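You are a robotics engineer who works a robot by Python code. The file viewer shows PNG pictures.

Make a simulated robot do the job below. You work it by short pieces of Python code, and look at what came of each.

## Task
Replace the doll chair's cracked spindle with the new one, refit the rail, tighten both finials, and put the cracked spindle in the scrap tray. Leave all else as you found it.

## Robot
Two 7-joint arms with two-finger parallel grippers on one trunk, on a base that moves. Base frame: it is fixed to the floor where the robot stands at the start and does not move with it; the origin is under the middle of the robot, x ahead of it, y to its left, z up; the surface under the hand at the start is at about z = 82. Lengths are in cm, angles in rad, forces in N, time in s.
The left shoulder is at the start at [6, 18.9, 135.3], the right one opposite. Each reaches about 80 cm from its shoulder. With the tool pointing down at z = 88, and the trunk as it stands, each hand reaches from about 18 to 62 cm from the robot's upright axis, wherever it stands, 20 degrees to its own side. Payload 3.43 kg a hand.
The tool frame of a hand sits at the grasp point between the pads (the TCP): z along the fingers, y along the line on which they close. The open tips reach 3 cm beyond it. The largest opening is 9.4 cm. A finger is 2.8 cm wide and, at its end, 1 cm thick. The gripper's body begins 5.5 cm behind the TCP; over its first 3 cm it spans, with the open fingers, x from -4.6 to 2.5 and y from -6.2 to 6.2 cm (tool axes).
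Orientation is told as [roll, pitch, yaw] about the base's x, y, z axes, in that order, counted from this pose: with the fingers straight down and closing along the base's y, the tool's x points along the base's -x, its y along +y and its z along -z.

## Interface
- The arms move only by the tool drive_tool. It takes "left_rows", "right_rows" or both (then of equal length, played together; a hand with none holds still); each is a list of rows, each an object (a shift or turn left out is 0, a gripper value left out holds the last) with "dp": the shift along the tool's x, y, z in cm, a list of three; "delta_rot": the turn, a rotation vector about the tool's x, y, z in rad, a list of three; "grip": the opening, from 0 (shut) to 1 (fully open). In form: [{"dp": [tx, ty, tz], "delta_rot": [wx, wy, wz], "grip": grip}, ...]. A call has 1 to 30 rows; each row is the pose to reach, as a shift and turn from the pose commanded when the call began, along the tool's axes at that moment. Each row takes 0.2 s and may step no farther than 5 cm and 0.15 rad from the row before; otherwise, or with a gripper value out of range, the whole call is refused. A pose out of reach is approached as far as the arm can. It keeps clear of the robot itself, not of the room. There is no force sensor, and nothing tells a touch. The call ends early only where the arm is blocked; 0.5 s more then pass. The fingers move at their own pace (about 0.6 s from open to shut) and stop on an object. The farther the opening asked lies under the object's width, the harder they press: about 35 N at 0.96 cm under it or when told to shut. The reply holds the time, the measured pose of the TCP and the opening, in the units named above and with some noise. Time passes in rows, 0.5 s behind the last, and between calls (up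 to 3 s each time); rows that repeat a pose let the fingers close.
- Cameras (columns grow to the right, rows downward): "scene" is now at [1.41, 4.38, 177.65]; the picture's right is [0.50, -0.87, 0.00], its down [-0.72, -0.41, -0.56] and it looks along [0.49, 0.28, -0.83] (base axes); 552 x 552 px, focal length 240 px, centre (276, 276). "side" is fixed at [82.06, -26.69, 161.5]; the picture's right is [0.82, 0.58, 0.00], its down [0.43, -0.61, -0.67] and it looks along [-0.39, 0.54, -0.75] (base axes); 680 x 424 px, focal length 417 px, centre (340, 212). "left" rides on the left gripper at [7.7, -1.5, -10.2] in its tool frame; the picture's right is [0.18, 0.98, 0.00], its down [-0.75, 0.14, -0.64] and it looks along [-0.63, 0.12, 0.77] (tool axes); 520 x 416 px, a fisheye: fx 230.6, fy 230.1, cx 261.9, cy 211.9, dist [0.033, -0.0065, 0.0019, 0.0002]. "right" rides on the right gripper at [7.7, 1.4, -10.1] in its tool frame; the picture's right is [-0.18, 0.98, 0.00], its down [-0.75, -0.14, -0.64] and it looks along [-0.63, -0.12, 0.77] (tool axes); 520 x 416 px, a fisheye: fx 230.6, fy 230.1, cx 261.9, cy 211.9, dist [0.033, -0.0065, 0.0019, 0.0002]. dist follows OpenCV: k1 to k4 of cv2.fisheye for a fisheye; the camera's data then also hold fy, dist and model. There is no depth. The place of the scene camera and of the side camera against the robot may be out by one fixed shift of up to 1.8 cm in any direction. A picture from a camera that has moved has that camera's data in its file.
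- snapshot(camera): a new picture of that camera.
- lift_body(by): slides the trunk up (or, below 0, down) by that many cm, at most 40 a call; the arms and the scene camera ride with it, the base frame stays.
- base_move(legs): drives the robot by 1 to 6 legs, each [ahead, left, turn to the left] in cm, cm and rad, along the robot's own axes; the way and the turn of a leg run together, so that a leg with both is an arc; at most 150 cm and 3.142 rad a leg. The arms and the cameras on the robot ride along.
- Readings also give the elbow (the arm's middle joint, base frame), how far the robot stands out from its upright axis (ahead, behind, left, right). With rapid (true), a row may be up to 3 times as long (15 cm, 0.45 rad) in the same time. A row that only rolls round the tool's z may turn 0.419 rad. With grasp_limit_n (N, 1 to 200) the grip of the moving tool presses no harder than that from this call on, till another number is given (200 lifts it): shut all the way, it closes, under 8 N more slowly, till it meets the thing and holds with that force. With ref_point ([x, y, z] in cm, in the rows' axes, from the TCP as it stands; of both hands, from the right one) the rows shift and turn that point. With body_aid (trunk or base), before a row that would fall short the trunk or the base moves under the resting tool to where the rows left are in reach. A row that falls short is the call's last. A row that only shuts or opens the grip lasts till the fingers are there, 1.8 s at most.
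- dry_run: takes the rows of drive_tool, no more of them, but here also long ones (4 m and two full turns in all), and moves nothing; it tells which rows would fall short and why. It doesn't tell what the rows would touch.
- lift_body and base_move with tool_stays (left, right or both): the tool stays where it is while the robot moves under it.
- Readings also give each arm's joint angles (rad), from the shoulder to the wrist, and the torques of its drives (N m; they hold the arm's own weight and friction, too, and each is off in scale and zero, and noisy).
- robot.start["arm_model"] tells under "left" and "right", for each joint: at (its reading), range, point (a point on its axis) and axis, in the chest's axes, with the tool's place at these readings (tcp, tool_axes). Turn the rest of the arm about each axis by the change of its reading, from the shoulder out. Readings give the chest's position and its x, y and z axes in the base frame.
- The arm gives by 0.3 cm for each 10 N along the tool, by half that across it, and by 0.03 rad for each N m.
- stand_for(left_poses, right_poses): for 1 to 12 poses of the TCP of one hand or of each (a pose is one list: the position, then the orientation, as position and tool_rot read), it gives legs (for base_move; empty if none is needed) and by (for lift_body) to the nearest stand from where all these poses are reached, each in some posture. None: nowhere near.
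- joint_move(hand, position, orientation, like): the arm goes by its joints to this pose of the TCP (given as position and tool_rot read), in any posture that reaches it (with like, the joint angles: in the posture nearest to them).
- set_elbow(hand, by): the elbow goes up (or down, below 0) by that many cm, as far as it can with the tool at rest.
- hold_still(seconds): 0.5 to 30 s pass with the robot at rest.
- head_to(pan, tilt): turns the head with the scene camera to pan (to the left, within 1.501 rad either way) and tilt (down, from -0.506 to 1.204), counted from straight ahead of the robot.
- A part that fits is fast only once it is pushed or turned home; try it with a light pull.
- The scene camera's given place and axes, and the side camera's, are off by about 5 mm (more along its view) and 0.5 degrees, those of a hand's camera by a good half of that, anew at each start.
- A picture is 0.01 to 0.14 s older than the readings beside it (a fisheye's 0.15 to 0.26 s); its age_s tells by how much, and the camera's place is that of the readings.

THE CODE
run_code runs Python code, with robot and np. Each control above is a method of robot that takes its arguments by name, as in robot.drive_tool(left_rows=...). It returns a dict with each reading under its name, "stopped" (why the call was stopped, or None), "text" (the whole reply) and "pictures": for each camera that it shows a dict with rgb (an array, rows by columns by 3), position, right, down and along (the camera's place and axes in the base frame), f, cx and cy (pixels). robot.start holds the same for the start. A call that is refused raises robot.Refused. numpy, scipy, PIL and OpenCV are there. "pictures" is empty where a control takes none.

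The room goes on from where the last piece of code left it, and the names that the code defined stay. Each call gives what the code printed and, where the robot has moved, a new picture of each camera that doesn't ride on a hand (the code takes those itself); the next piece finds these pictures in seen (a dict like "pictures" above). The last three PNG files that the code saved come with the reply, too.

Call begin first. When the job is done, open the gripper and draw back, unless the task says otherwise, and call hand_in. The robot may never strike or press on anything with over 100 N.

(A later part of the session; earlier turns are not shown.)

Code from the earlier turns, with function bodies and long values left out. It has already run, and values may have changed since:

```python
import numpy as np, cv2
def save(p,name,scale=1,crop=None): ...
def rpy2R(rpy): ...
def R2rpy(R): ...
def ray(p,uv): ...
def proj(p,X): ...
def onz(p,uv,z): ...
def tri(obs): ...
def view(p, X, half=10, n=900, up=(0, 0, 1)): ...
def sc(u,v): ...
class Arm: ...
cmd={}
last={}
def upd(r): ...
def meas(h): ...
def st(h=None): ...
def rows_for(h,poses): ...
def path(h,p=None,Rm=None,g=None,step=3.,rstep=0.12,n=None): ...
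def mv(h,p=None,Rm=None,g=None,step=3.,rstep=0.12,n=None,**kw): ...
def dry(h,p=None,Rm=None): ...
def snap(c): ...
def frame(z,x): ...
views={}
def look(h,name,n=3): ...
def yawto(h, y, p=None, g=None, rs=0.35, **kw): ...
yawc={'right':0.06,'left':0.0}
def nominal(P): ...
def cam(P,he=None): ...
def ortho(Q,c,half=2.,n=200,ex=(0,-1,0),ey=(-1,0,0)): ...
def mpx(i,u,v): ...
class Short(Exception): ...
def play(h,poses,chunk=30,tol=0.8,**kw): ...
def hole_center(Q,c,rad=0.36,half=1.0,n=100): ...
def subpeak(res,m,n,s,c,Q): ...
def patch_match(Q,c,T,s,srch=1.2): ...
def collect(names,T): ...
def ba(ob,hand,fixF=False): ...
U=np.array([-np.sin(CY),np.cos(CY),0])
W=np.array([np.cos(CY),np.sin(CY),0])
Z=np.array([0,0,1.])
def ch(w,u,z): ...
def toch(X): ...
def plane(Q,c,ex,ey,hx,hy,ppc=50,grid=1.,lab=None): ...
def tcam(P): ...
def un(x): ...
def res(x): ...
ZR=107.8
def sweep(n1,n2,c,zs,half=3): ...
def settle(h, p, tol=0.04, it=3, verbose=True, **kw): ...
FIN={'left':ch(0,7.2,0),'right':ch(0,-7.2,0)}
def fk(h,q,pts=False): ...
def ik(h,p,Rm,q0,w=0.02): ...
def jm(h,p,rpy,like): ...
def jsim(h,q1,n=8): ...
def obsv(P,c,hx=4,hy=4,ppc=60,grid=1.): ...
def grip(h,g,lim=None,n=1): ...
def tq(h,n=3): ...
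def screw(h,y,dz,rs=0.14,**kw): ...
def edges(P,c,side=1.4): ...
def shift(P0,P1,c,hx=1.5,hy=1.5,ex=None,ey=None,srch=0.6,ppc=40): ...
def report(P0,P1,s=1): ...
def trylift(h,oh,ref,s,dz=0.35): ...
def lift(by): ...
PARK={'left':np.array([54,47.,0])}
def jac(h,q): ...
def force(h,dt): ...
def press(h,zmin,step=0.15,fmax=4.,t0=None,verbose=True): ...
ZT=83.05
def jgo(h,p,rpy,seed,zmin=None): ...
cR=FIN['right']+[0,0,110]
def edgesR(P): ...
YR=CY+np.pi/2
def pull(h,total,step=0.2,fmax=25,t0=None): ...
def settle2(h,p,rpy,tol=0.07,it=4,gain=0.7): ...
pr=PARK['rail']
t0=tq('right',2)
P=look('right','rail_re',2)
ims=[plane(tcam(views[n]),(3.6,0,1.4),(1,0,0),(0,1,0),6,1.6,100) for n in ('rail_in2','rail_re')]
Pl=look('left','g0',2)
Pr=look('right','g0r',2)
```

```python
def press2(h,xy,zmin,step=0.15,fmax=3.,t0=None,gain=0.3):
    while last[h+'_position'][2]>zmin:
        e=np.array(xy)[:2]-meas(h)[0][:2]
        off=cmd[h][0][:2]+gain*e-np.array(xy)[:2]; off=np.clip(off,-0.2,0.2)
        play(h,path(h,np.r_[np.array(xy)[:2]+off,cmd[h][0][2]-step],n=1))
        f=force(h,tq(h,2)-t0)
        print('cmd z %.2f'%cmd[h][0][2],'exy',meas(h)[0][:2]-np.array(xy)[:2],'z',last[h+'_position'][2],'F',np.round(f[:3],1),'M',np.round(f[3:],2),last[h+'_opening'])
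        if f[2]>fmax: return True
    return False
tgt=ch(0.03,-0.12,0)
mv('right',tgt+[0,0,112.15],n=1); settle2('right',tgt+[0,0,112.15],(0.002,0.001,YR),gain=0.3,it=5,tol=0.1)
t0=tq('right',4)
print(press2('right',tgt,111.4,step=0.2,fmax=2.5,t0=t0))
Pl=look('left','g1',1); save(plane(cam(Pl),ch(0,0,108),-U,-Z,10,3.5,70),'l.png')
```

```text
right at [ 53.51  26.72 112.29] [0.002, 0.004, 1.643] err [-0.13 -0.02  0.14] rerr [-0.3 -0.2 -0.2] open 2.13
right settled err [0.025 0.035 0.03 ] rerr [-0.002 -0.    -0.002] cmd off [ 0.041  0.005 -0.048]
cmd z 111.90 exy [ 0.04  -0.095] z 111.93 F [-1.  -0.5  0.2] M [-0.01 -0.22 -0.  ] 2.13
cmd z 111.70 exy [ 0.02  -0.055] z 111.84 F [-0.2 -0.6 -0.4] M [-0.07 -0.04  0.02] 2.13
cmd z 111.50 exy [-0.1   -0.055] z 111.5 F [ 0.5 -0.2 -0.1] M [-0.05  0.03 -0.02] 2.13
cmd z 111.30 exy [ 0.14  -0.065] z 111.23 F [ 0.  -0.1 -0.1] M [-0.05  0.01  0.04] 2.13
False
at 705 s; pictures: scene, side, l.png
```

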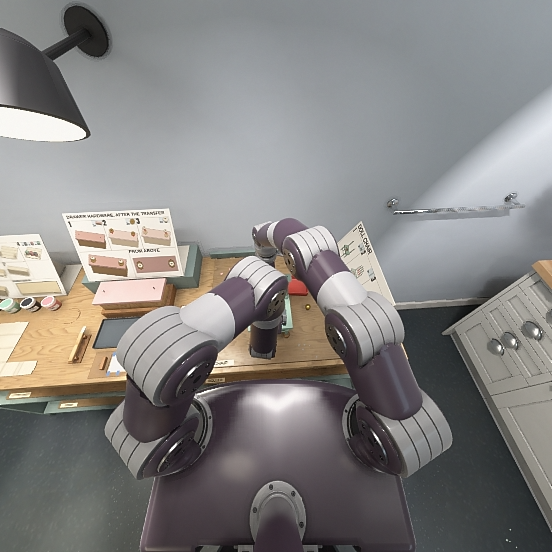

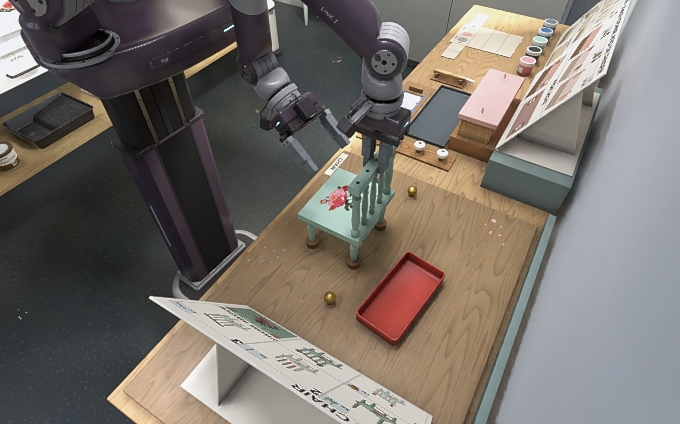

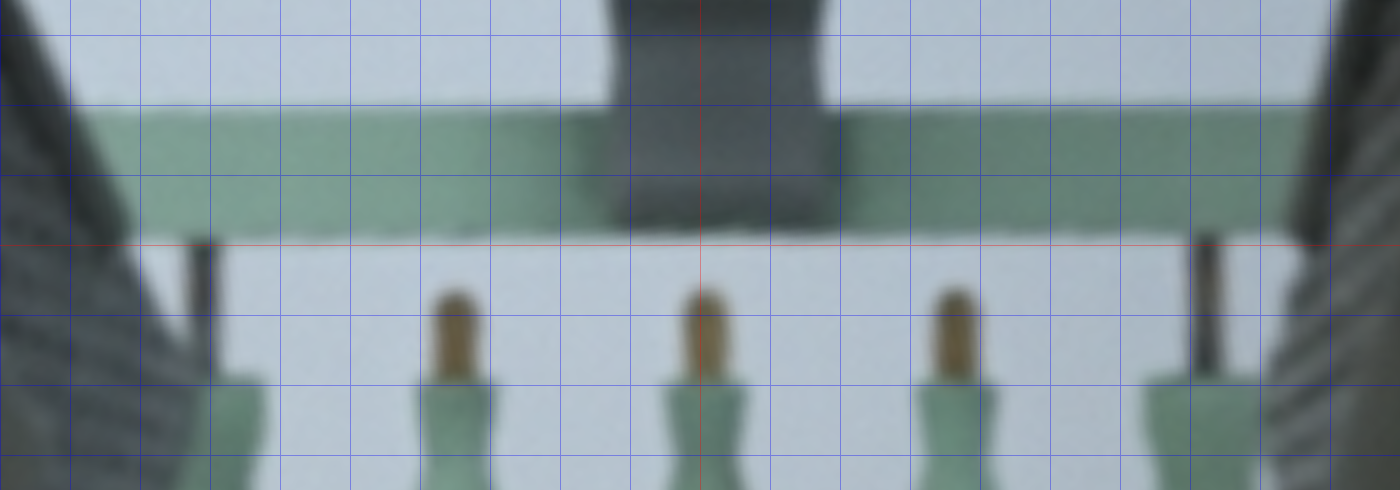

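```python
print(press2('right',tgt,108.9,step=0.2,fmax=5,t0=t0))
Pl=look('left','g2',1); save(plane(cam(Pl),ch(0,0,106),-U,-Z,10,3.5,70),'l.png')
```

```text
cmd z 111.10 exy [0.08  0.075] z 111.12 F [-0.8 -1.  -0.2] M [-0.13 -0.11 -0.02] 2.13
cmd z 110.90 exy [0.01  0.085] z 110.85 F [ 0.1 -0.1  0. ] M [-0.1   0.02 -0.05] 2.13
cmd z 110.70 exy [-0.     0.015] z 110.81 F [1.  0.2 0. ] M [-0.13  0.15 -0.01] 2.13
cmd z 110.50 exy [-0.01  -0.105] z 110.48 F [-0.  -0.1 -0.4] M [-0.12  0.04  0.04] 2.13
cmd z 110.30 exy [ 0.1   -0.145] z 110.36 F [-0.5 -0.3  0.4] M [-0.02  0.03  0.08] 2.13
cmd z 110.10 exy [-0.03   0.035] z 110.09 F [ 0.4 -0.1 -0.4] M [-0.1   0.   -0.03] 2.13
cmd z 109.90 exy [-0.06   0.045] z 109.84 F [ 0.2 -0.4 -0.1] M [-0.  0.  0.] 2.13
cmd z 109.70 exy [0.08  0.095] z 109.76 F [-0.2 -1.  -0.2] M [-0.06 -0.04 -0.  ] 2.13
cmd z 109.50 exy [-0.11   0.045] z 109.52 F [ 0.3 -0.3 -0.1] M [-0.07  0.04 -0.02] 2.13
cmd z 109.30 exy [ 0.01  -0.045] z 109.29 F [-0.   0.2  0.1] M [-0.14  0.   -0.01] 2.13
cmd z 109.10 exy [ 0.03  -0.045] z 109.28 F [-0.7 -0.4  5. ] M [-0.04 -0.02  0.02] 2.13
cmd z 108.90 exy [0.06  0.015] z 109.37 F [-1.7 -1.   8.5] M [-0.04 -0.12 -0.06] 2.13
True
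at 724 s; pictures: scene, side, l.png
```

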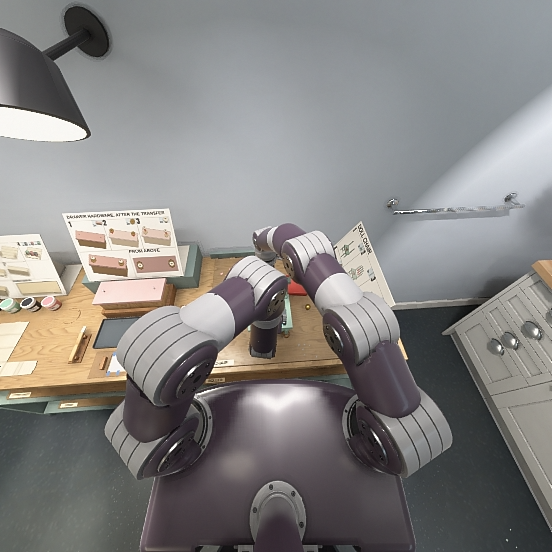

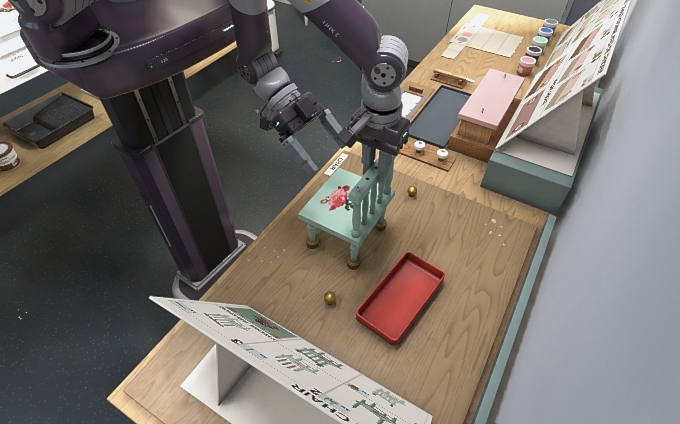

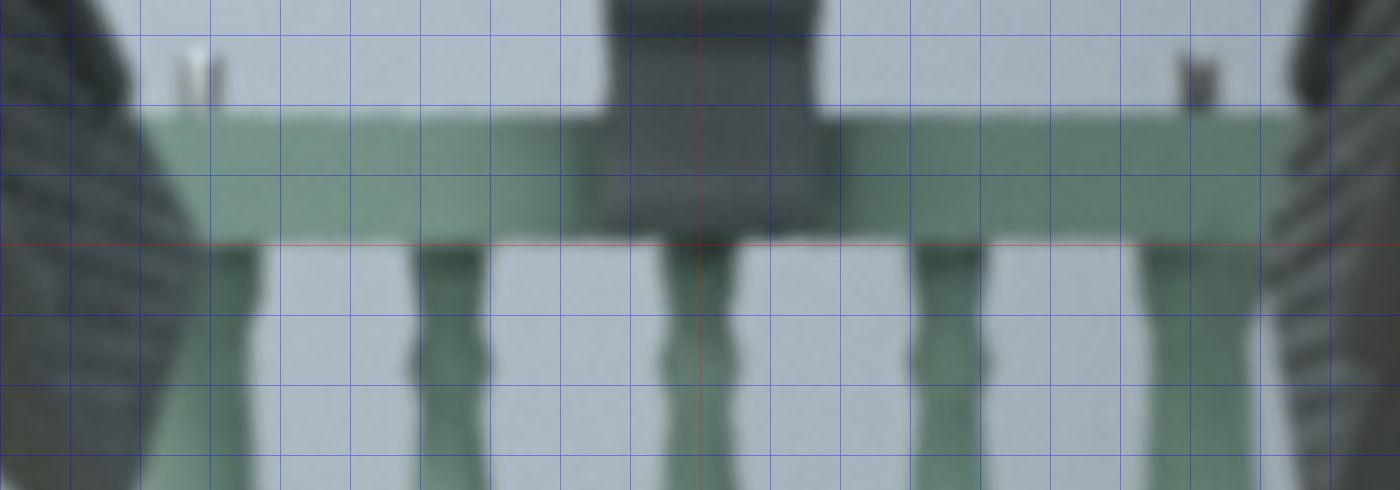

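```python
mv('right',cmd['right'][0]+[0,0,0.3],n=2)
play('right',[(cmd['right'][0],cmd['right'][1],g) for g in (0.23,0.27,0.32,0.4,0.45)])
mv('right',cmd['right'][0]+[0,0,4.5],step=1.5)
Pr=look('right','rail_on',2)
save(plane(cam(Pr),ch(0,0,ZR),-U,-W,9.5,1.6,70),'r.png')
mv('left',(41,31,114),(0,-0.9,-0.1))
pf=PARK['right']; print(pf)
mv('right',(55,9.3,114),(0,0,1.57)); yawc['right']=1.57
mv('right',pf+[0,0,12]); mv('right',pf+[0,0,5]); P=look('right','pk',2)
im=plane(cam(P),(pf[0],pf[1],ZT+1.95),(0,-1,0),(-1,0,0),2,2,100); save(im,'v.png')
```

```text
right at [ 53.65  26.74 109.37] [0.004, 0.003, 1.642] err [ 0.04 -0.06  0.17] rerr [-0.3  0.  -0.4] open 2.13
right at [ 53.53  26.76 113.6 ] [0.009, 0.001, 1.645] err [-0.08 -0.04 -0.1 ] rerr [-0.1  0.5 -0.1] open 4.21
left at [ 41.08  30.89 113.95] [-0.001, -0.896, -0.099] err [ 0.08 -0.11 -0.05] rerr [-0.   0.4  0. ] open 9.42
[55.03  9.38 86.73]
right at [ 55.16   9.28 113.86] [0.003, -0.001, 1.569] err [ 0.16 -0.02 -0.14] rerr [ 0.1  0.3 -0.1] open 4.21
right at [55.1   9.15 98.75] [0.003, 0.001, 1.569] err [ 0.07 -0.23  0.02] rerr [-0.1  0.3 -0.1] open 4.21
right at [55.1  9.4 91.7] [0.003, 0.001, 1.569] err [ 0.07  0.02 -0.03] rerr [-0.1  0.3 -0.1] open 4.21
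at 735 s; pictures: scene, side, r.png, v.png
```

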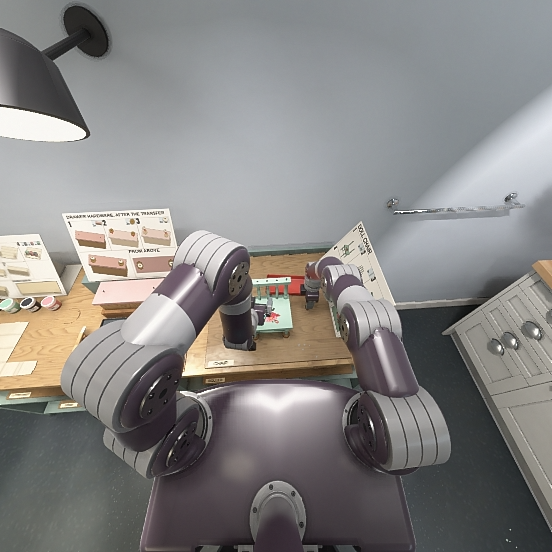

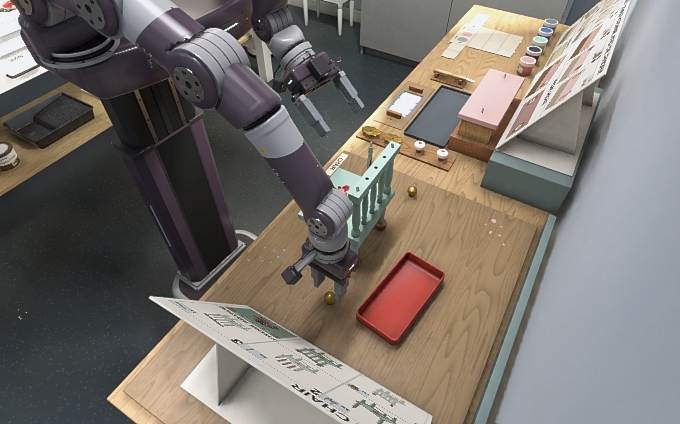

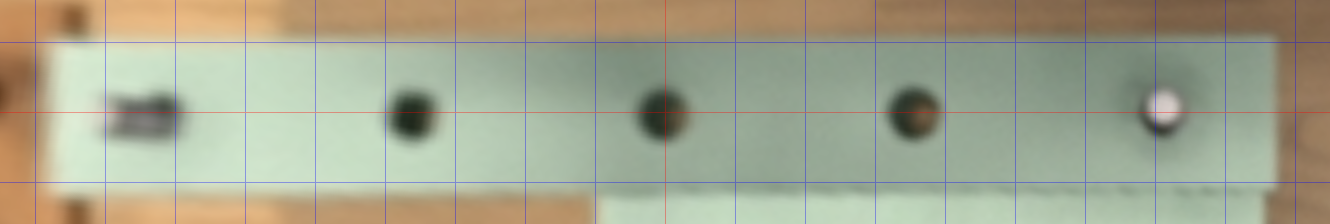

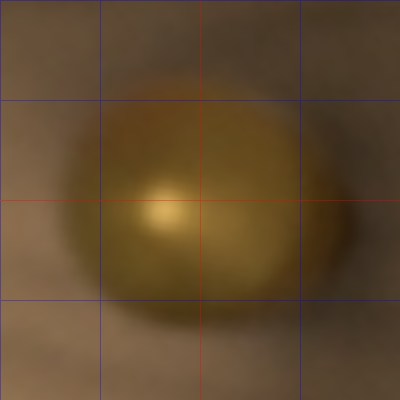

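```python
mv('right',pf+[0,0,0.3],step=1); settle2('right',pf+[0,0,0.02],(0,0,1.57),gain=0.4,it=5,tol=0.09)
t0=tq('right',2); grip('right',0,25); print(force('right',tq('right',2)-t0))
mv('right',cmd['right'][0]+[0,0,3],step=1); mv('right',(55,9.3,115))
mv('right',FIN['right']+[0,0,114.5],(0,0,1.57))
mv('left',(42,27,114),(0,-0.9,-0.4)); mv('left',(42,25.5,109),(0,-0.9,-0.44))
mv('right',FIN['right']+[0,0,113.0],step=0.6)
ims=[]
for y in (1.13,2.7):
    yawto('right',y); settle2('right',FIN['right']+[0,0,112.9],(0,0,y),gain=0.4,it=3,tol=0.09)
    P=look('left','al',2); ims.append(obsv(P,FIN['right']+[0,0,110],2.5,3,100)); print(meas('right')[0]-FIN['right'])
save(np.hstack(ims),'v.png')
```

```text
right at [55.02  9.28 87.13] [0.003, 0.001, 1.569] err [-0.01 -0.1   0.1 ] rerr [-0.1  0.3 -0.1] open 4.21
right settled err [-0.01 -0.12 -0.01] rerr [-0.    -0.001 -0.002] cmd off [0.042 0.072 0.014]
right opening 2.34 pos [54.99, 9.36, 86.77]
[-0.534  0.572  0.927 -0.118 -0.037 -0.035]
right at [55.11  9.41 89.61] [0.002, -0.001, 1.569] err [ 0.04 -0.04 -0.15] rerr [ 0.   0.4 -0.3] open 2.34
right at [ 55.08   9.29 114.96] [0.002, -0.001, 1.569] err [ 0.08 -0.01 -0.04] rerr [ 0.   0.4 -0.3] open 2.34
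right at [ 54.15  19.64 114.29] [0.002, -0.001, 1.569] err [ 0.01 -0.03 -0.21] rerr [ 0.1  0.2 -0.1] open 2.34
left at [ 41.94  27.04 114.02] [-0.001, -0.899, -0.394] err [-0.06  0.04  0.02] rerr [-0.   0.1  0.5] open 9.42
left at [ 42.16  25.4  109.05] [-0.004, -0.899, -0.44] err [ 0.16 -0.1   0.05] rerr [-0.2  0.2 -0.3] open 9.42
right at [ 53.94  19.67 112.95] [0.002, 0.001, 1.569] err [-0.2  -0.   -0.05] rerr [-0.1  0.2 -0.1] open 2.34
right settled err [-0.029 -0.023  0.03 ] rerr [ 0.001 -0.004 -0.002] cmd off [0.019 0.03  0.044]
[ -0.029  -0.023 112.93 ]
right settled err [ 0.021  0.017 -0.01 ] rerr [0.    0.001 0.003] cmd off [0.034 0.021 0.05 ]
[  0.021   0.017 112.89 ]
at 767 s; pictures: scene, side, v.png
```

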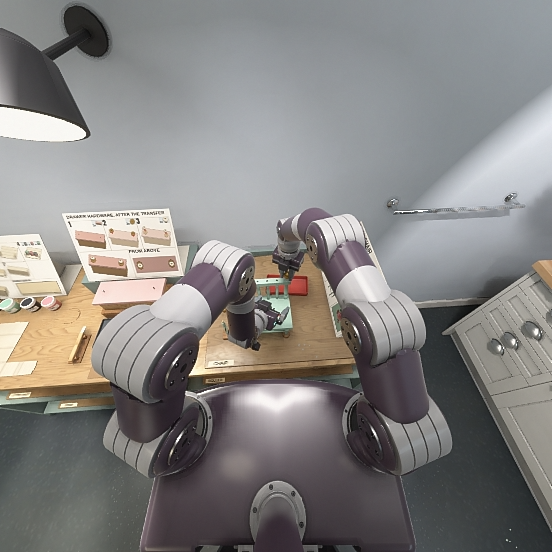

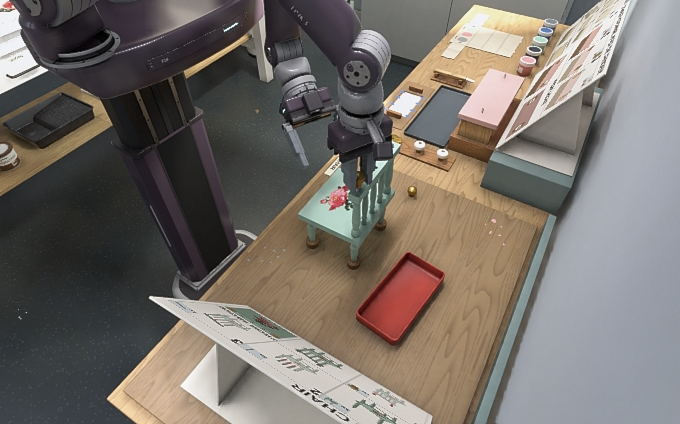

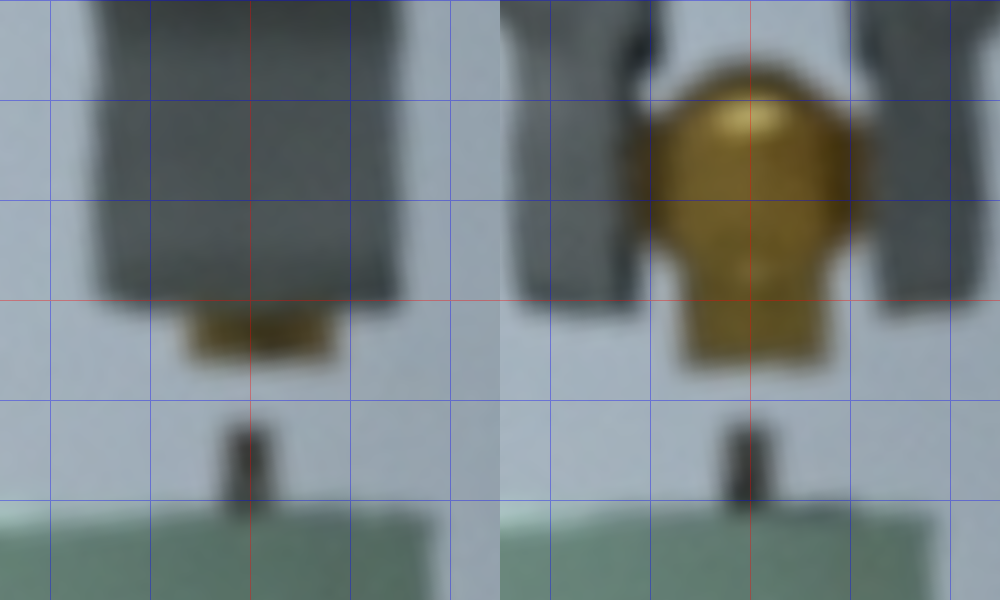

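```python
tgt=FIN['right']+np.array([-0.05,0.075,0])
mv('right',tgt+[0,0,112.55],n=1); settle2('right',tgt+[0,0,112.5],(0,0,2.7),gain=0.3,it=5,tol=0.1)
t0=tq('right',4)
print(press2('right',tgt,111.3,step=0.15,fmax=2.5,t0=t0))
P=look('left','al',1); save(obsv(P,FIN['right']+[0,0,110],2.5,3,100),'v.png')
```

```text
right at [ 53.96  19.74 112.51] [0.0, -0.001, 2.703] err [-0.13 -0.01 -0.04] rerr [0.1 0.3 0.1] open 2.34
right settled err [-0.094 -0.013  0.025] rerr [0.    0.001 0.003] cmd off [0.042 0.008 0.044]
cmd z 112.39 exy [0.091 0.152] z 112.4 F [ 0.1 -0.2 -0.3] M [-0.   -0.01 -0.  ] 2.34
cmd z 112.24 exy [-0.089  0.032] z 112.36 F [ 0.2  0.  -0.4] M [-0.09  0.05 -0.04] 2.34
cmd z 112.09 exy [ 0.061 -0.108] z 112.16 F [-0.2  0.3 -0.7] M [-0.02 -0.06  0.01] 2.34
cmd z 111.94 exy [-0.079 -0.008] z 112.03 F [ 0.1 -0.1 -0.4] M [-0.06  0.    0.01] 2.34
cmd z 111.79 exy [ 0.021 -0.058] z 111.81 F [ 0.4 -0.3  0.4] M [-0.15  0.01 -0.01] 2.34
cmd z 111.64 exy [ 0.031 -0.048] z 111.8 F [-0.5 -2.4  5. ] M [-0.09 -0.07 -0.01] 2.34
True
at 782 s; pictures: scene, side, v.png
```

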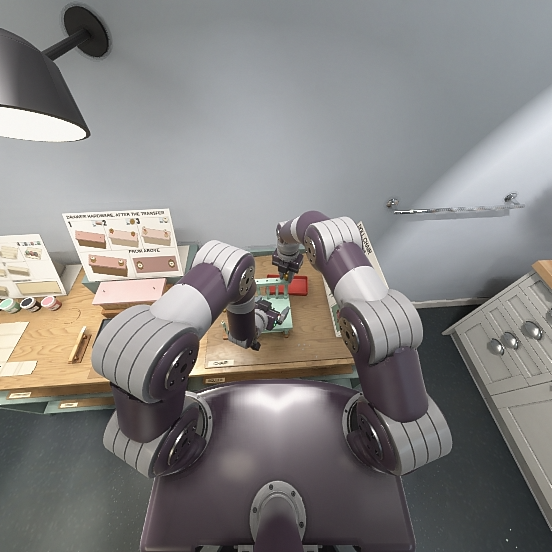

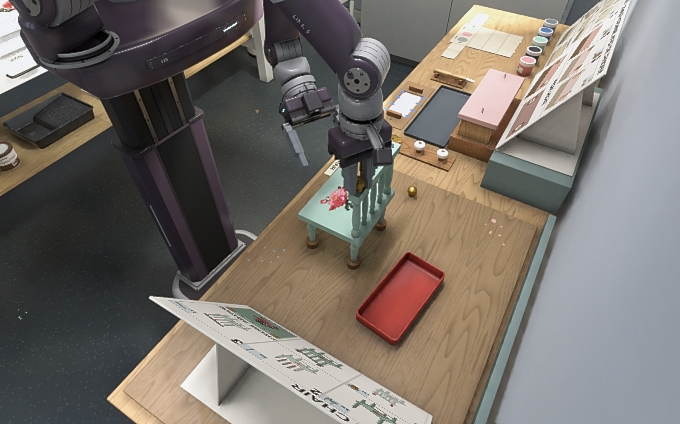

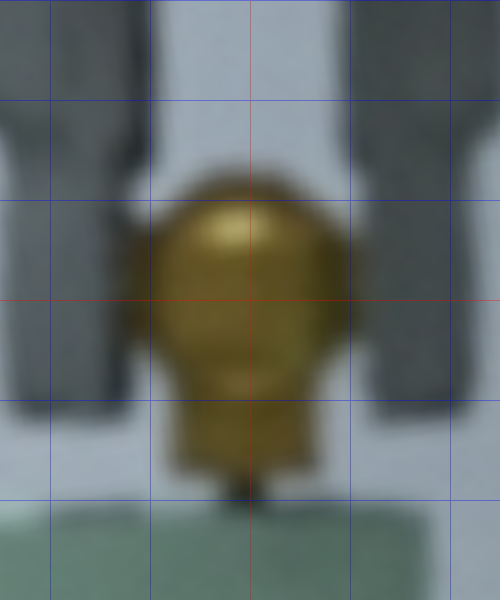

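```python
def turn_in(h,ys,t0,pitch=0.1,tmax=0.25,xy=None):
    for y in ys:
        p=cmd[h][0].copy(); p[2]+=pitch*(y-yawc[h])/(2*np.pi)
        if xy is not None: p[:2]=xy(y)
        yawto(h,y,p=p,rs=0.14); t=tq(h,2); f=force(h,t-t0)
        lag=(last[h+'_tool_rot'][2]-y+np.pi)%(2*np.pi)-np.pi
        print('yaw %.2f lag %.3f'%(y,lag),'z',last[h+'_position'][2],'cmd %.2f'%cmd[h][0][2],'t7 %.2f'%(t[6]-t0[6]),'F',np.round(f[:3],1),last[h+'_opening'])
        if abs(t[6]-t0[6])>tmax: return True
    return False
stR=FIN['right'][:2]+[0.03,0.04]
turn_in('right',np.linspace(2.7,-2.55,7)[1:],t0,xy=lambda y: stR+0.07*np.array([np.cos(y),np.sin(y)]))
p0,sh,dt,dz=trylift('right','left',None,-1,0.4); print(force('right',tq('right',2)-t0))
save(np.hstack([obsv(views[n],cR,2.5,3,80,1) for n in ('p0','p1')]),'v.png')
```

```text
yaw 1.83 lag 0.002 z 111.79 cmd 111.63 t7 -0.02 F [ 0.8 -0.4  4.8] 2.34
yaw 0.95 lag -0.002 z 111.77 cmd 111.62 t7 0.01 F [-0.6 -0.3  3. ] 2.34
yaw 0.08 lag 0.003 z 111.7 cmd 111.60 t7 0.00 F [-0.8 -0.2  5.9] 2.34
yaw -0.80 lag -0.005 z 111.71 cmd 111.59 t7 -0.02 F [ 0.  -0.3  2.9] 2.34
yaw -1.67 lag -0.003 z 111.8 cmd 111.57 t7 0.02 F [-1.2 -0.6  5.7] 2.34
yaw -2.55 lag -0.001 z 111.75 cmd 111.56 t7 -0.04 F [-0.2 -2.3  3.8] 2.34
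lift test: dz 0.15 dtq [-4.9   -1.975 -1.875] rail moved [-0.001  0.162  0.998]
[-0.38   0.426 -5.522 -0.043  0.039 -0.041]
at 803 s; pictures: scene, side, v.png
```

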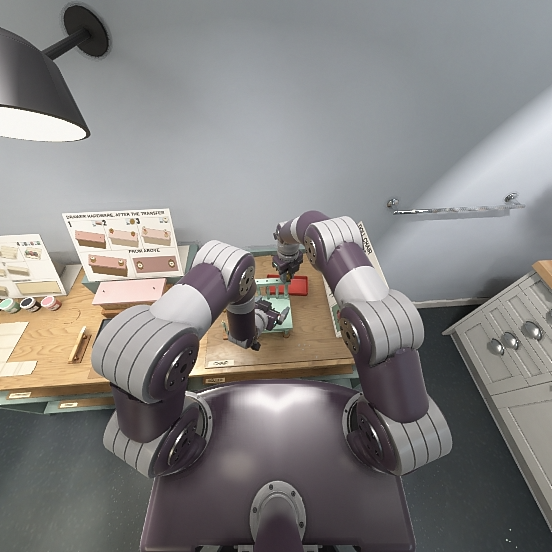

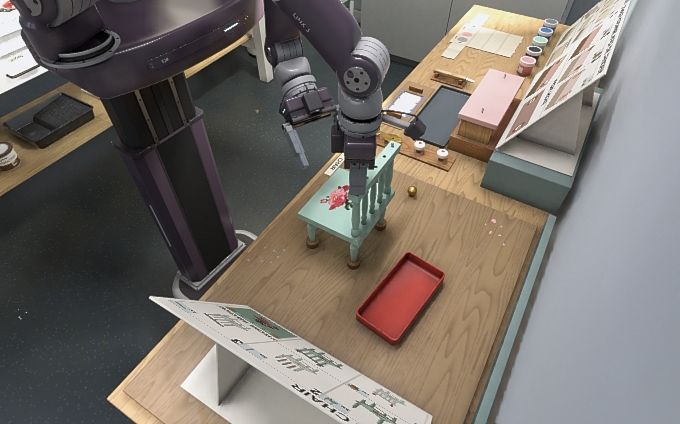

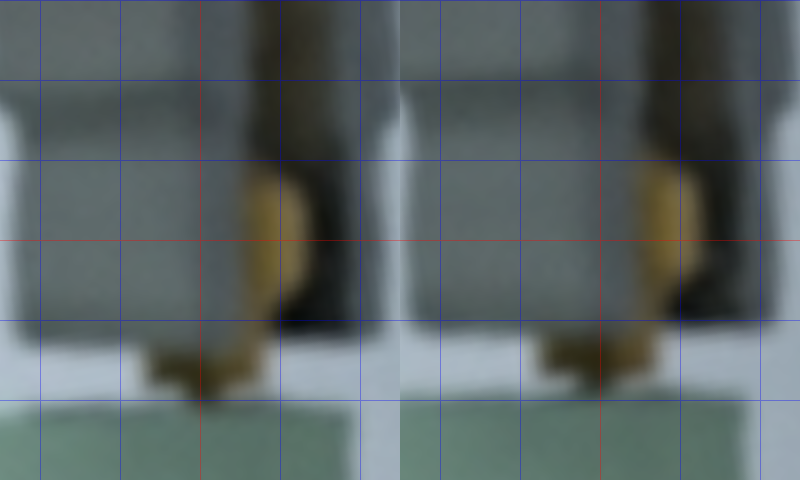

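```python
mv('right',p0+[0,0,0.08],n=3)
def regrip(h,xy,z,y,lim=25):
    grip(h,0.45); yawto(h,y)
    play(h,path(h,np.r_[xy,z],n=1))
    t0=tq(h,4); grip(h,0,lim); return t0
for k,z in enumerate((111.62,111.54)):
    t0=regrip('right',stR,z,2.7)
    P=look('left','al%d'%k,1); report(views['q0'],P,-1)
    if turn_in('right',np.linspace(2.7,-2.55,9 if k==0 else 16)[1:],t0,pitch=0.13,tmax=0.14): break
P=look('left','al',1)
save(np.hstack([obsv(views[n],cR,2.5,3,80,1) for n in ('al0','al1','al')]),'v.png')
```

```text
right at [ 54.18  19.58 111.87] [0.0, -0.003, -2.548] err [ 0.07 -0.09  0.23] rerr [-0.1  0.5  0.1] open 2.34
right opening 4.23 pos [53.97, 19.56, 111.67]
right opening 2.35 pos [54.19, 19.68, 111.85]
finial [-0.283  0.088  0.602]; rail end [-0.256 -0.058  0.99 ]; post foot [-0.256 -0.078  0.976]; rose [-0.259 -0.044  0.995]; 
yaw 2.04 lag 0.000 z 111.84 cmd 111.61 t7 0.03 F [-0.5  0.2  2.4] 2.35
yaw 1.39 lag -0.002 z 111.83 cmd 111.59 t7 0.01 F [ 1.6 -0.   3.2] 2.35
yaw 0.73 lag 0.005 z 111.83 cmd 111.58 t7 -0.06 F [ 1.  -0.3  1.1] 2.35
yaw 0.08 lag -0.001 z 111.82 cmd 111.57 t7 -0.05 F [ 1.4 -0.6  0.6] 2.35
yaw -0.58 lag -0.001 z 111.61 cmd 111.55 t7 -0.03 F [-0.4 -2.4  3.4] 2.35
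yaw -1.24 lag 0.005 z 111.61 cmd 111.54 t7 -0.04 F [ 0.3 -0.8 -0.7] 2.35
yaw -1.89 lag 0.002 z 111.59 cmd 111.52 t7 -0.04 F [ 1.4 -0.6  3.3] 2.35
yaw -2.55 lag -0.002 z 111.63 cmd 111.51 t7 -0.05 F [-0.8  0.  -0.4] 2.35
right opening 4.2 pos [54.16, 19.59, 111.65]
right opening 2.34 pos [54.14, 19.66, 111.58]
finial [-0.387  0.013  0.59 ]; rail end [-0.303 -0.054  0.993]; post foot [-0.325 -0.088  0.982]; rose [-0.283 -0.056  0.996]; 
yaw 2.35 lag 0.002 z 111.66 cmd 111.53 t7 -0.09 F [-0.7  0.2  0. ] 2.34
yaw 2.00 lag 0.002 z 111.65 cmd 111.53 t7 -0.04 F [-0.6  0.2 -0.2] 2.34
yaw 1.65 lag -0.001 z 111.57 cmd 111.52 t7 -0.04 F [-0.6 -0.1 -0.2] 2.34
yaw 1.30 lag 0.005 z 111.59 cmd 111.51 t7 -0.03 F [-0.7 -1.3  0.3] 2.34
yaw 0.95 lag 0.002 z 111.65 cmd 111.50 t7 -0.08 F [-0.8 -1.4  0.5] 2.34
yaw 0.60 lag 0.003 z 111.67 cmd 111.50 t7 -0.08 F [-1.  -0.5 -0.8] 2.34
yaw 0.25 lag 0.001 z 111.67 cmd 111.49 t7 -0.04 F [ 1.2 -0.4 -0.1] 2.34
yaw -0.10 lag 0.006 z 111.6 cmd 111.48 t7 0.02 F [ 1.4 -0.2  0.4] 2.34
yaw -0.45 lag 0.001 z 111.59 cmd 111.47 t7 0.02 F [-1.1 -0.2  2.9] 2.34
yaw -0.80 lag 0.002 z 111.58 cmd 111.47 t7 0.01 F [-1.2 -0.1  3. ] 2.34
yaw -1.15 lag 0.002 z 111.57 cmd 111.46 t7 -0.00 F [-0.8  0.2  0.1] 2.34
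yaw -1.50 lag 0.004 z 111.57 cmd 111.45 t7 -0.03 F [-0.4 -0.   2.6] 2.34
yaw -1.85 lag 0.002 z 111.56 cmd 111.45 t7 0.02 F [-0.5 -0.2  3.5] 2.34
yaw -2.20 lag 0.002 z 111.56 cmd 111.44 t7 -0.01 F [-0.7  0.1  2.6] 2.34
yaw -2.55 lag 0.001 z 111.49 cmd 111.43 t7 0.02 F [-1.1  0.1  2.9] 2.34
at 871 s; pictures: scene, side, v.png
```

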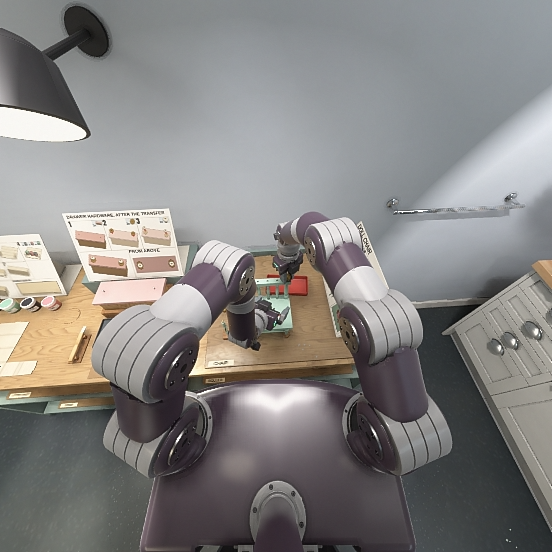

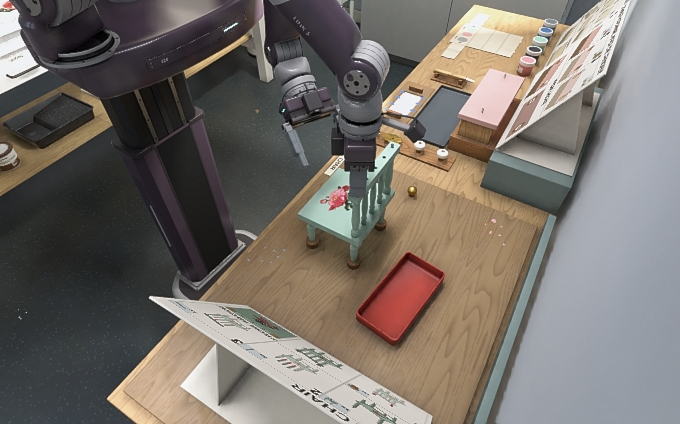

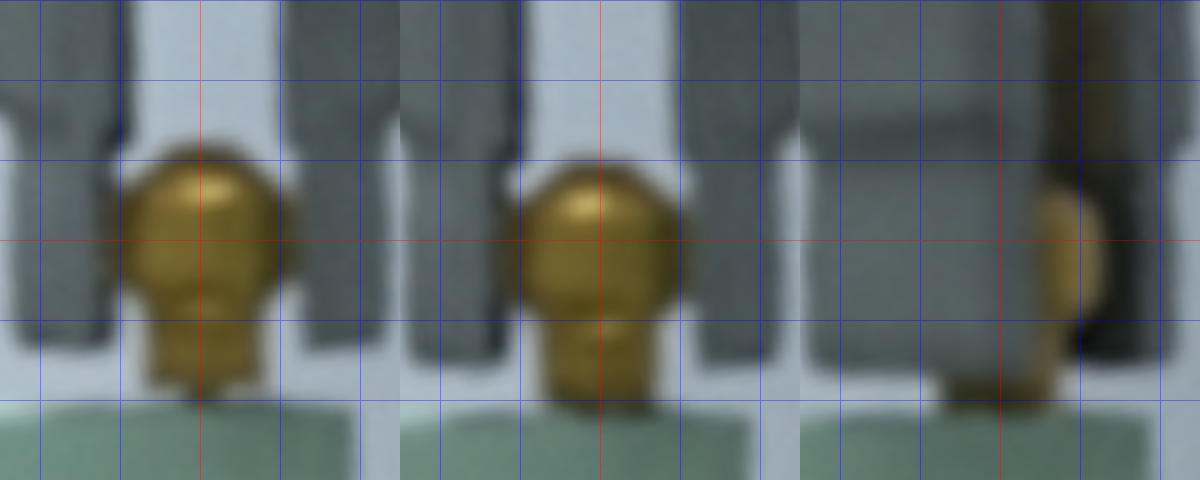

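```python
t0=regrip('right',stR,111.42,2.7)
print(turn_in('right',np.arange(2.7,-2.55,-0.14)[1:],t0,pitch=0.1,tmax=0.13))
P=look('left','al',1)
save(obsv(P,cR,2.5,3,80,1),'v.png')
```

```text
right opening 4.25 pos [54.03, 19.73, 111.49]
right opening 2.35 pos [54.03, 19.62, 111.45]
yaw 2.56 lag 0.003 z 111.45 cmd 111.42 t7 -0.00 F [-0.5 -0.1 -0.7] 2.35
yaw 2.42 lag 0.006 z 111.45 cmd 111.42 t7 -0.00 F [-1.  -0.1 -0.3] 2.35
yaw 2.28 lag 0.006 z 111.44 cmd 111.41 t7 -0.04 F [-0.3 -0.1  0.3] 2.35
yaw 2.14 lag 0.001 z 111.41 cmd 111.41 t7 0.04 F [ 0.1 -0.5 -0.4] 2.35
yaw 2.00 lag -0.002 z 111.54 cmd 111.41 t7 -0.04 F [-0.7 -2.1  0.9] 2.35
yaw 1.86 lag 0.002 z 111.34 cmd 111.41 t7 -0.02 F [-0.6 -0.4 -0.7] 2.35
yaw 1.72 lag 0.008 z 111.33 cmd 111.40 t7 -0.02 F [-0.3  0.3 -0.4] 2.35
yaw 1.58 lag 0.001 z 111.33 cmd 111.40 t7 0.06 F [-0.5 -0.2 -0.3] 2.35
yaw 1.44 lag 0.003 z 111.33 cmd 111.40 t7 -0.01 F [-0.5 -0.4 -0.1] 2.35
yaw 1.30 lag -0.001 z 111.33 cmd 111.40 t7 0.03 F [-0.9 -1.1 -0.8] 2.35
yaw 1.16 lag 0.005 z 111.34 cmd 111.40 t7 -0.01 F [-0.1 -0.5 -1. ] 2.35
yaw 1.02 lag 0.000 z 111.32 cmd 111.39 t7 -0.00 F [-0.7 -0.4 -0.2] 2.35
yaw 0.88 lag 0.007 z 111.33 cmd 111.39 t7 -0.01 F [-0.4 -0.  -3.7] 2.35
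yaw 0.74 lag 0.007 z 111.46 cmd 111.39 t7 -0.02 F [-0.3  0.1 -3.5] 2.35
yaw 0.60 lag 0.008 z 111.48 cmd 111.39 t7 0.05 F [-0.3  0.4 -3.2] 2.35
yaw 0.46 lag -0.001 z 111.5 cmd 111.38 t7 0.03 F [-0.1  0.3 -3.3] 2.35
yaw 0.32 lag -0.001 z 111.49 cmd 111.38 t7 0.01 F [-0.6 -1.  -0.6] 2.35
yaw 0.18 lag -0.001 z 111.37 cmd 111.38 t7 -0.02 F [ 0.  -0.9 -0.8] 2.35
yaw 0.04 lag 0.005 z 111.53 cmd 111.38 t7 0.04 F [-0.4 -0.6 -0.6] 2.35
yaw -0.10 lag 0.003 z 111.54 cmd 111.38 t7 0.06 F [-0.8 -1.1 -0.7] 2.35
yaw -0.24 lag 0.000 z 111.51 cmd 111.37 t7 0.05 F [-0.6 -0.6 -1. ] 2.35
yaw -0.38 lag 0.011 z 111.33 cmd 111.37 t7 0.13 F [-0.3 -0.7 -0.5] 2.35
yaw -0.52 lag 0.006 z 111.34 cmd 111.37 t7 0.05 F [ 0.1 -0.6 -0.9] 2.35
yaw -0.66 lag 0.005 z 111.29 cmd 111.37 t7 0.13 F [-0.2 -1.1 -1.1] 2.35
yaw -0.80 lag 0.004 z 111.33 cmd 111.36 t7 0.08 F [-0.6  0.6 -3.1] 2.35
yaw -0.94 lag 0.005 z 111.49 cmd 111.36 t7 0.11 F [-0.3  0.2 -3.1] 2.35
yaw -1.08 lag 0.006 z 111.49 cmd 111.36 t7 0.09 F [-0.6 -1.  -0.3] 2.35
yaw -1.22 lag 0.007 z 111.45 cmd 111.36 t7 0.09 F [ 0.3 -0.9 -1.5] 2.34
yaw -1.36 lag 0.006 z 111.31 cmd 111.36 t7 0.04 F [-0.7 -0.4 -0.8] 2.35
yaw -1.50 lag 0.002 z 111.43 cmd 111.35 t7 0.09 F [-1.1  0.6 -0.1] 2.35
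yaw -1.64 lag 0.008 z 111.45 cmd 111.35 t7 0.13 F [ 0.1 -0.2 -3.1] 2.34
yaw -1.78 lag 0.006 z 111.41 cmd 111.35 t7 0.07 F [-0.6  0.4 -2.9] 2.35
yaw -1.92 lag 0.005 z 111.46 cmd 111.35 t7 0.13 F [-0.7 -0.2 -3.1] 2.34
yaw -2.06 lag 0.009 z 111.42 cmd 111.34 t7 0.04 F [-1.2 -0.6 -0.3] 2.34
yaw -2.20 lag 0.002 z 111.44 cmd 111.34 t7 0.13 F [-0.6  0.1 -0.1] 2.35
yaw -2.34 lag 0.003 z 111.46 cmd 111.34 t7 0.02 F [-1.   1.  -0.3] 2.34
yaw -2.48 lag 0.003 z 111.47 cmd 111.34 t7 0.04 F [-0.8  0.1 -0.6] 2.35
False
at 948 s; pictures: scene, side, v.png
```

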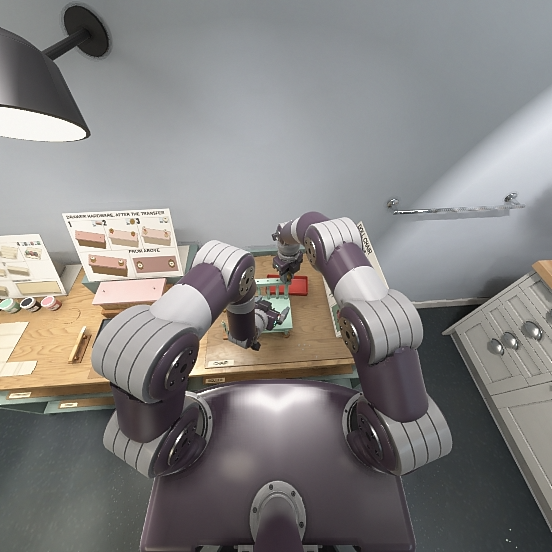

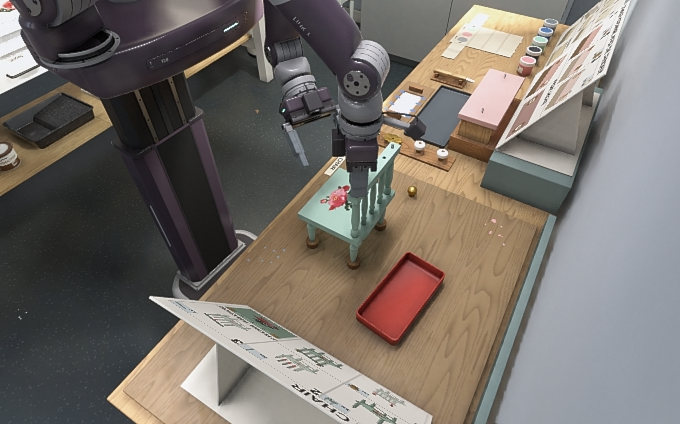

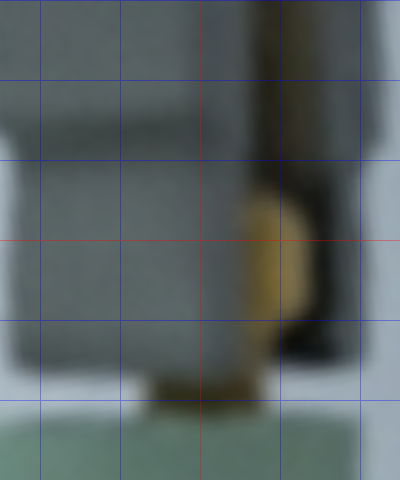

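```python
p0=cmd['right'][0].copy()
for dz in (0.15,0.3,0.45,0.6):
    play('right',path('right',p0-[0,0,dz],n=1)); f=force('right',tq('right',2)-t0); print(dz,last['right_position'],np.round(f,2))
play('right',path('right',p0,n=2)); f=force('right',tq('right',2)-t0); print(last['right_position'],np.round(f,2))
r=yawto('right',-2.6); a=[r['right_joint torques'][6]-t0[6]]; l=[r['right_tool_rot'][2]]
for i in range(6):
    r=robot.hold_still(seconds=0.5); a.append(r['right_joint torques'][6]-t0[6]); l.append(r['right_tool_rot'][2])
print(np.round(a,2),l)
```

```text
0.15 [54.12, 19.65, 111.46] [-1.83  0.85  4.38 -0.02 -0.19  0.03]
0.3 [54.05, 19.8, 111.52] [-1.8  -0.81  6.68  0.05 -0.16  0.04]
0.45 [54.04, 19.8, 111.52] [-1.94 -1.4  11.23  0.04 -0.2   0.04]
0.6 [54.28, 19.65, 111.5] [-2.1  -1.71 14.84 -0.13 -0.34 -0.04]
[54.2, 19.73, 111.42] [-0.94 -0.03 -0.49 -0.03 -0.15  0.03]
[0.17 0.1  0.07 0.08 0.08 0.09 0.07] [-2.591, -2.595, -2.595, -2.595, -2.595, -2.595, -2.595]
at 958 s; pictures: scene, side
```

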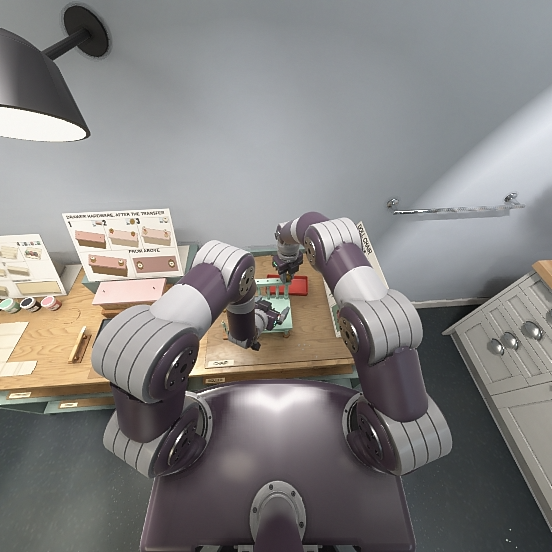

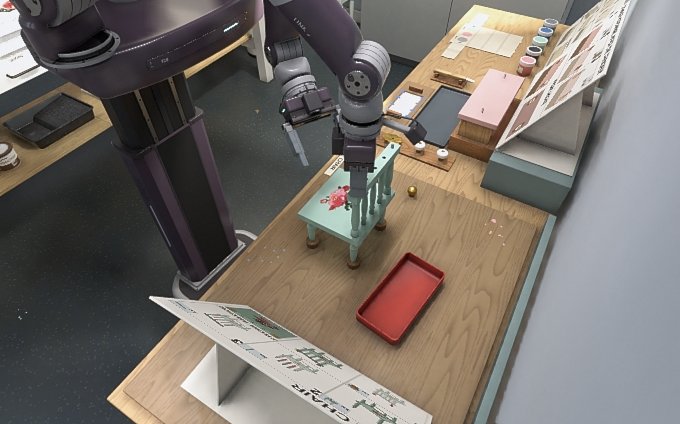

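```python
def probe(h,t0,n=5,d=-0.1):
    A=[]
    for i in range(n):
        y=yawc[h]+d; r=yawto(h,y); lag=lambda r:(r[h+'_tool_rot'][2]-y+np.pi)%(2*np.pi)-np.pi
        a=[r[h+'_joint torques'][6]-t0[6],lag(r)]
        r=upd(robot.hold_still(seconds=0.5)); a+=[r[h+'_joint torques'][6]-t0[6],lag(r)]; A.append(a)
    A=np.array(A); print('t7 now',A[:,0].round(2),'mean %.3f lag %.4f | later %.3f lag %.4f'%tuple(A.mean(0)),last[h+'_opening'])
grip('right',0.45); yawto('right',2.7); play('right',path('right',np.r_[stR,111.36],n=1))
Pa=look('left','tA',1); Pa2=look('right','tAr',1)
t0=tq('right',8); print('free'); probe('right',t0); yawto('right',2.7)
grip('right',0,8); robot.hold_still(seconds=1); print('8 N'); probe('right',t0,6)
grip('right',0.45); yawto('right',2.7); grip('right',0,25); print('25 N'); probe('right',t0,6)
grip('right',0.45); yawto('right',2.7)
Pb=look('left','tB',1); Pb2=look('right','tBr',1)
print(edgesR(views['q0']),edgesR(Pa),edgesR(Pb))
def enh(a): 
    a=a.astype(float); return np.clip((a-a.mean((0,1)))*2.5+128,0,255).astype(np.uint8)
save(np.hstack([obsv(P,cR-[0,0,0.5],2,2.5,80,0) for P in (views['q0'],Pa,Pb)]),'v.png')
save(np.hstack([enh(P['rgb'][150:215,230:295]) for P in (Pa2,Pb2)]),'r.png',8)
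```

```text
right opening 4.24 pos [54.21, 19.76, 111.43]
free
t7 now [-0.1  -0.01  0.06 -0.01 -0.03] mean -0.020 lag 0.0024 | later -0.026 lag 0.0032 4.24
right opening 2.41 pos [54.26, 19.58, 111.42]
8 N
t7 now [-0.01 -0.02  0.02  0.05  0.08  0.08] mean 0.031 lag 0.0040 | later -0.004 lag 0.0040 2.4
right opening 4.19 pos [54.15, 19.77, 111.39]
right opening 2.33 pos [54.19, 19.73, 111.48]
25 N
t7 now [0.17 0.2  0.18 0.17 0.17 0.19] mean 0.177 lag 0.0093 | later 0.096 lag 0.0072 2.33
right opening 4.25 pos [54.26, 19.65, 111.49]
(110.84, 107.822) (111.058, 108.01) (111.058, 108.051)
at 998 s; pictures: scene, side, v.png, r.png
```

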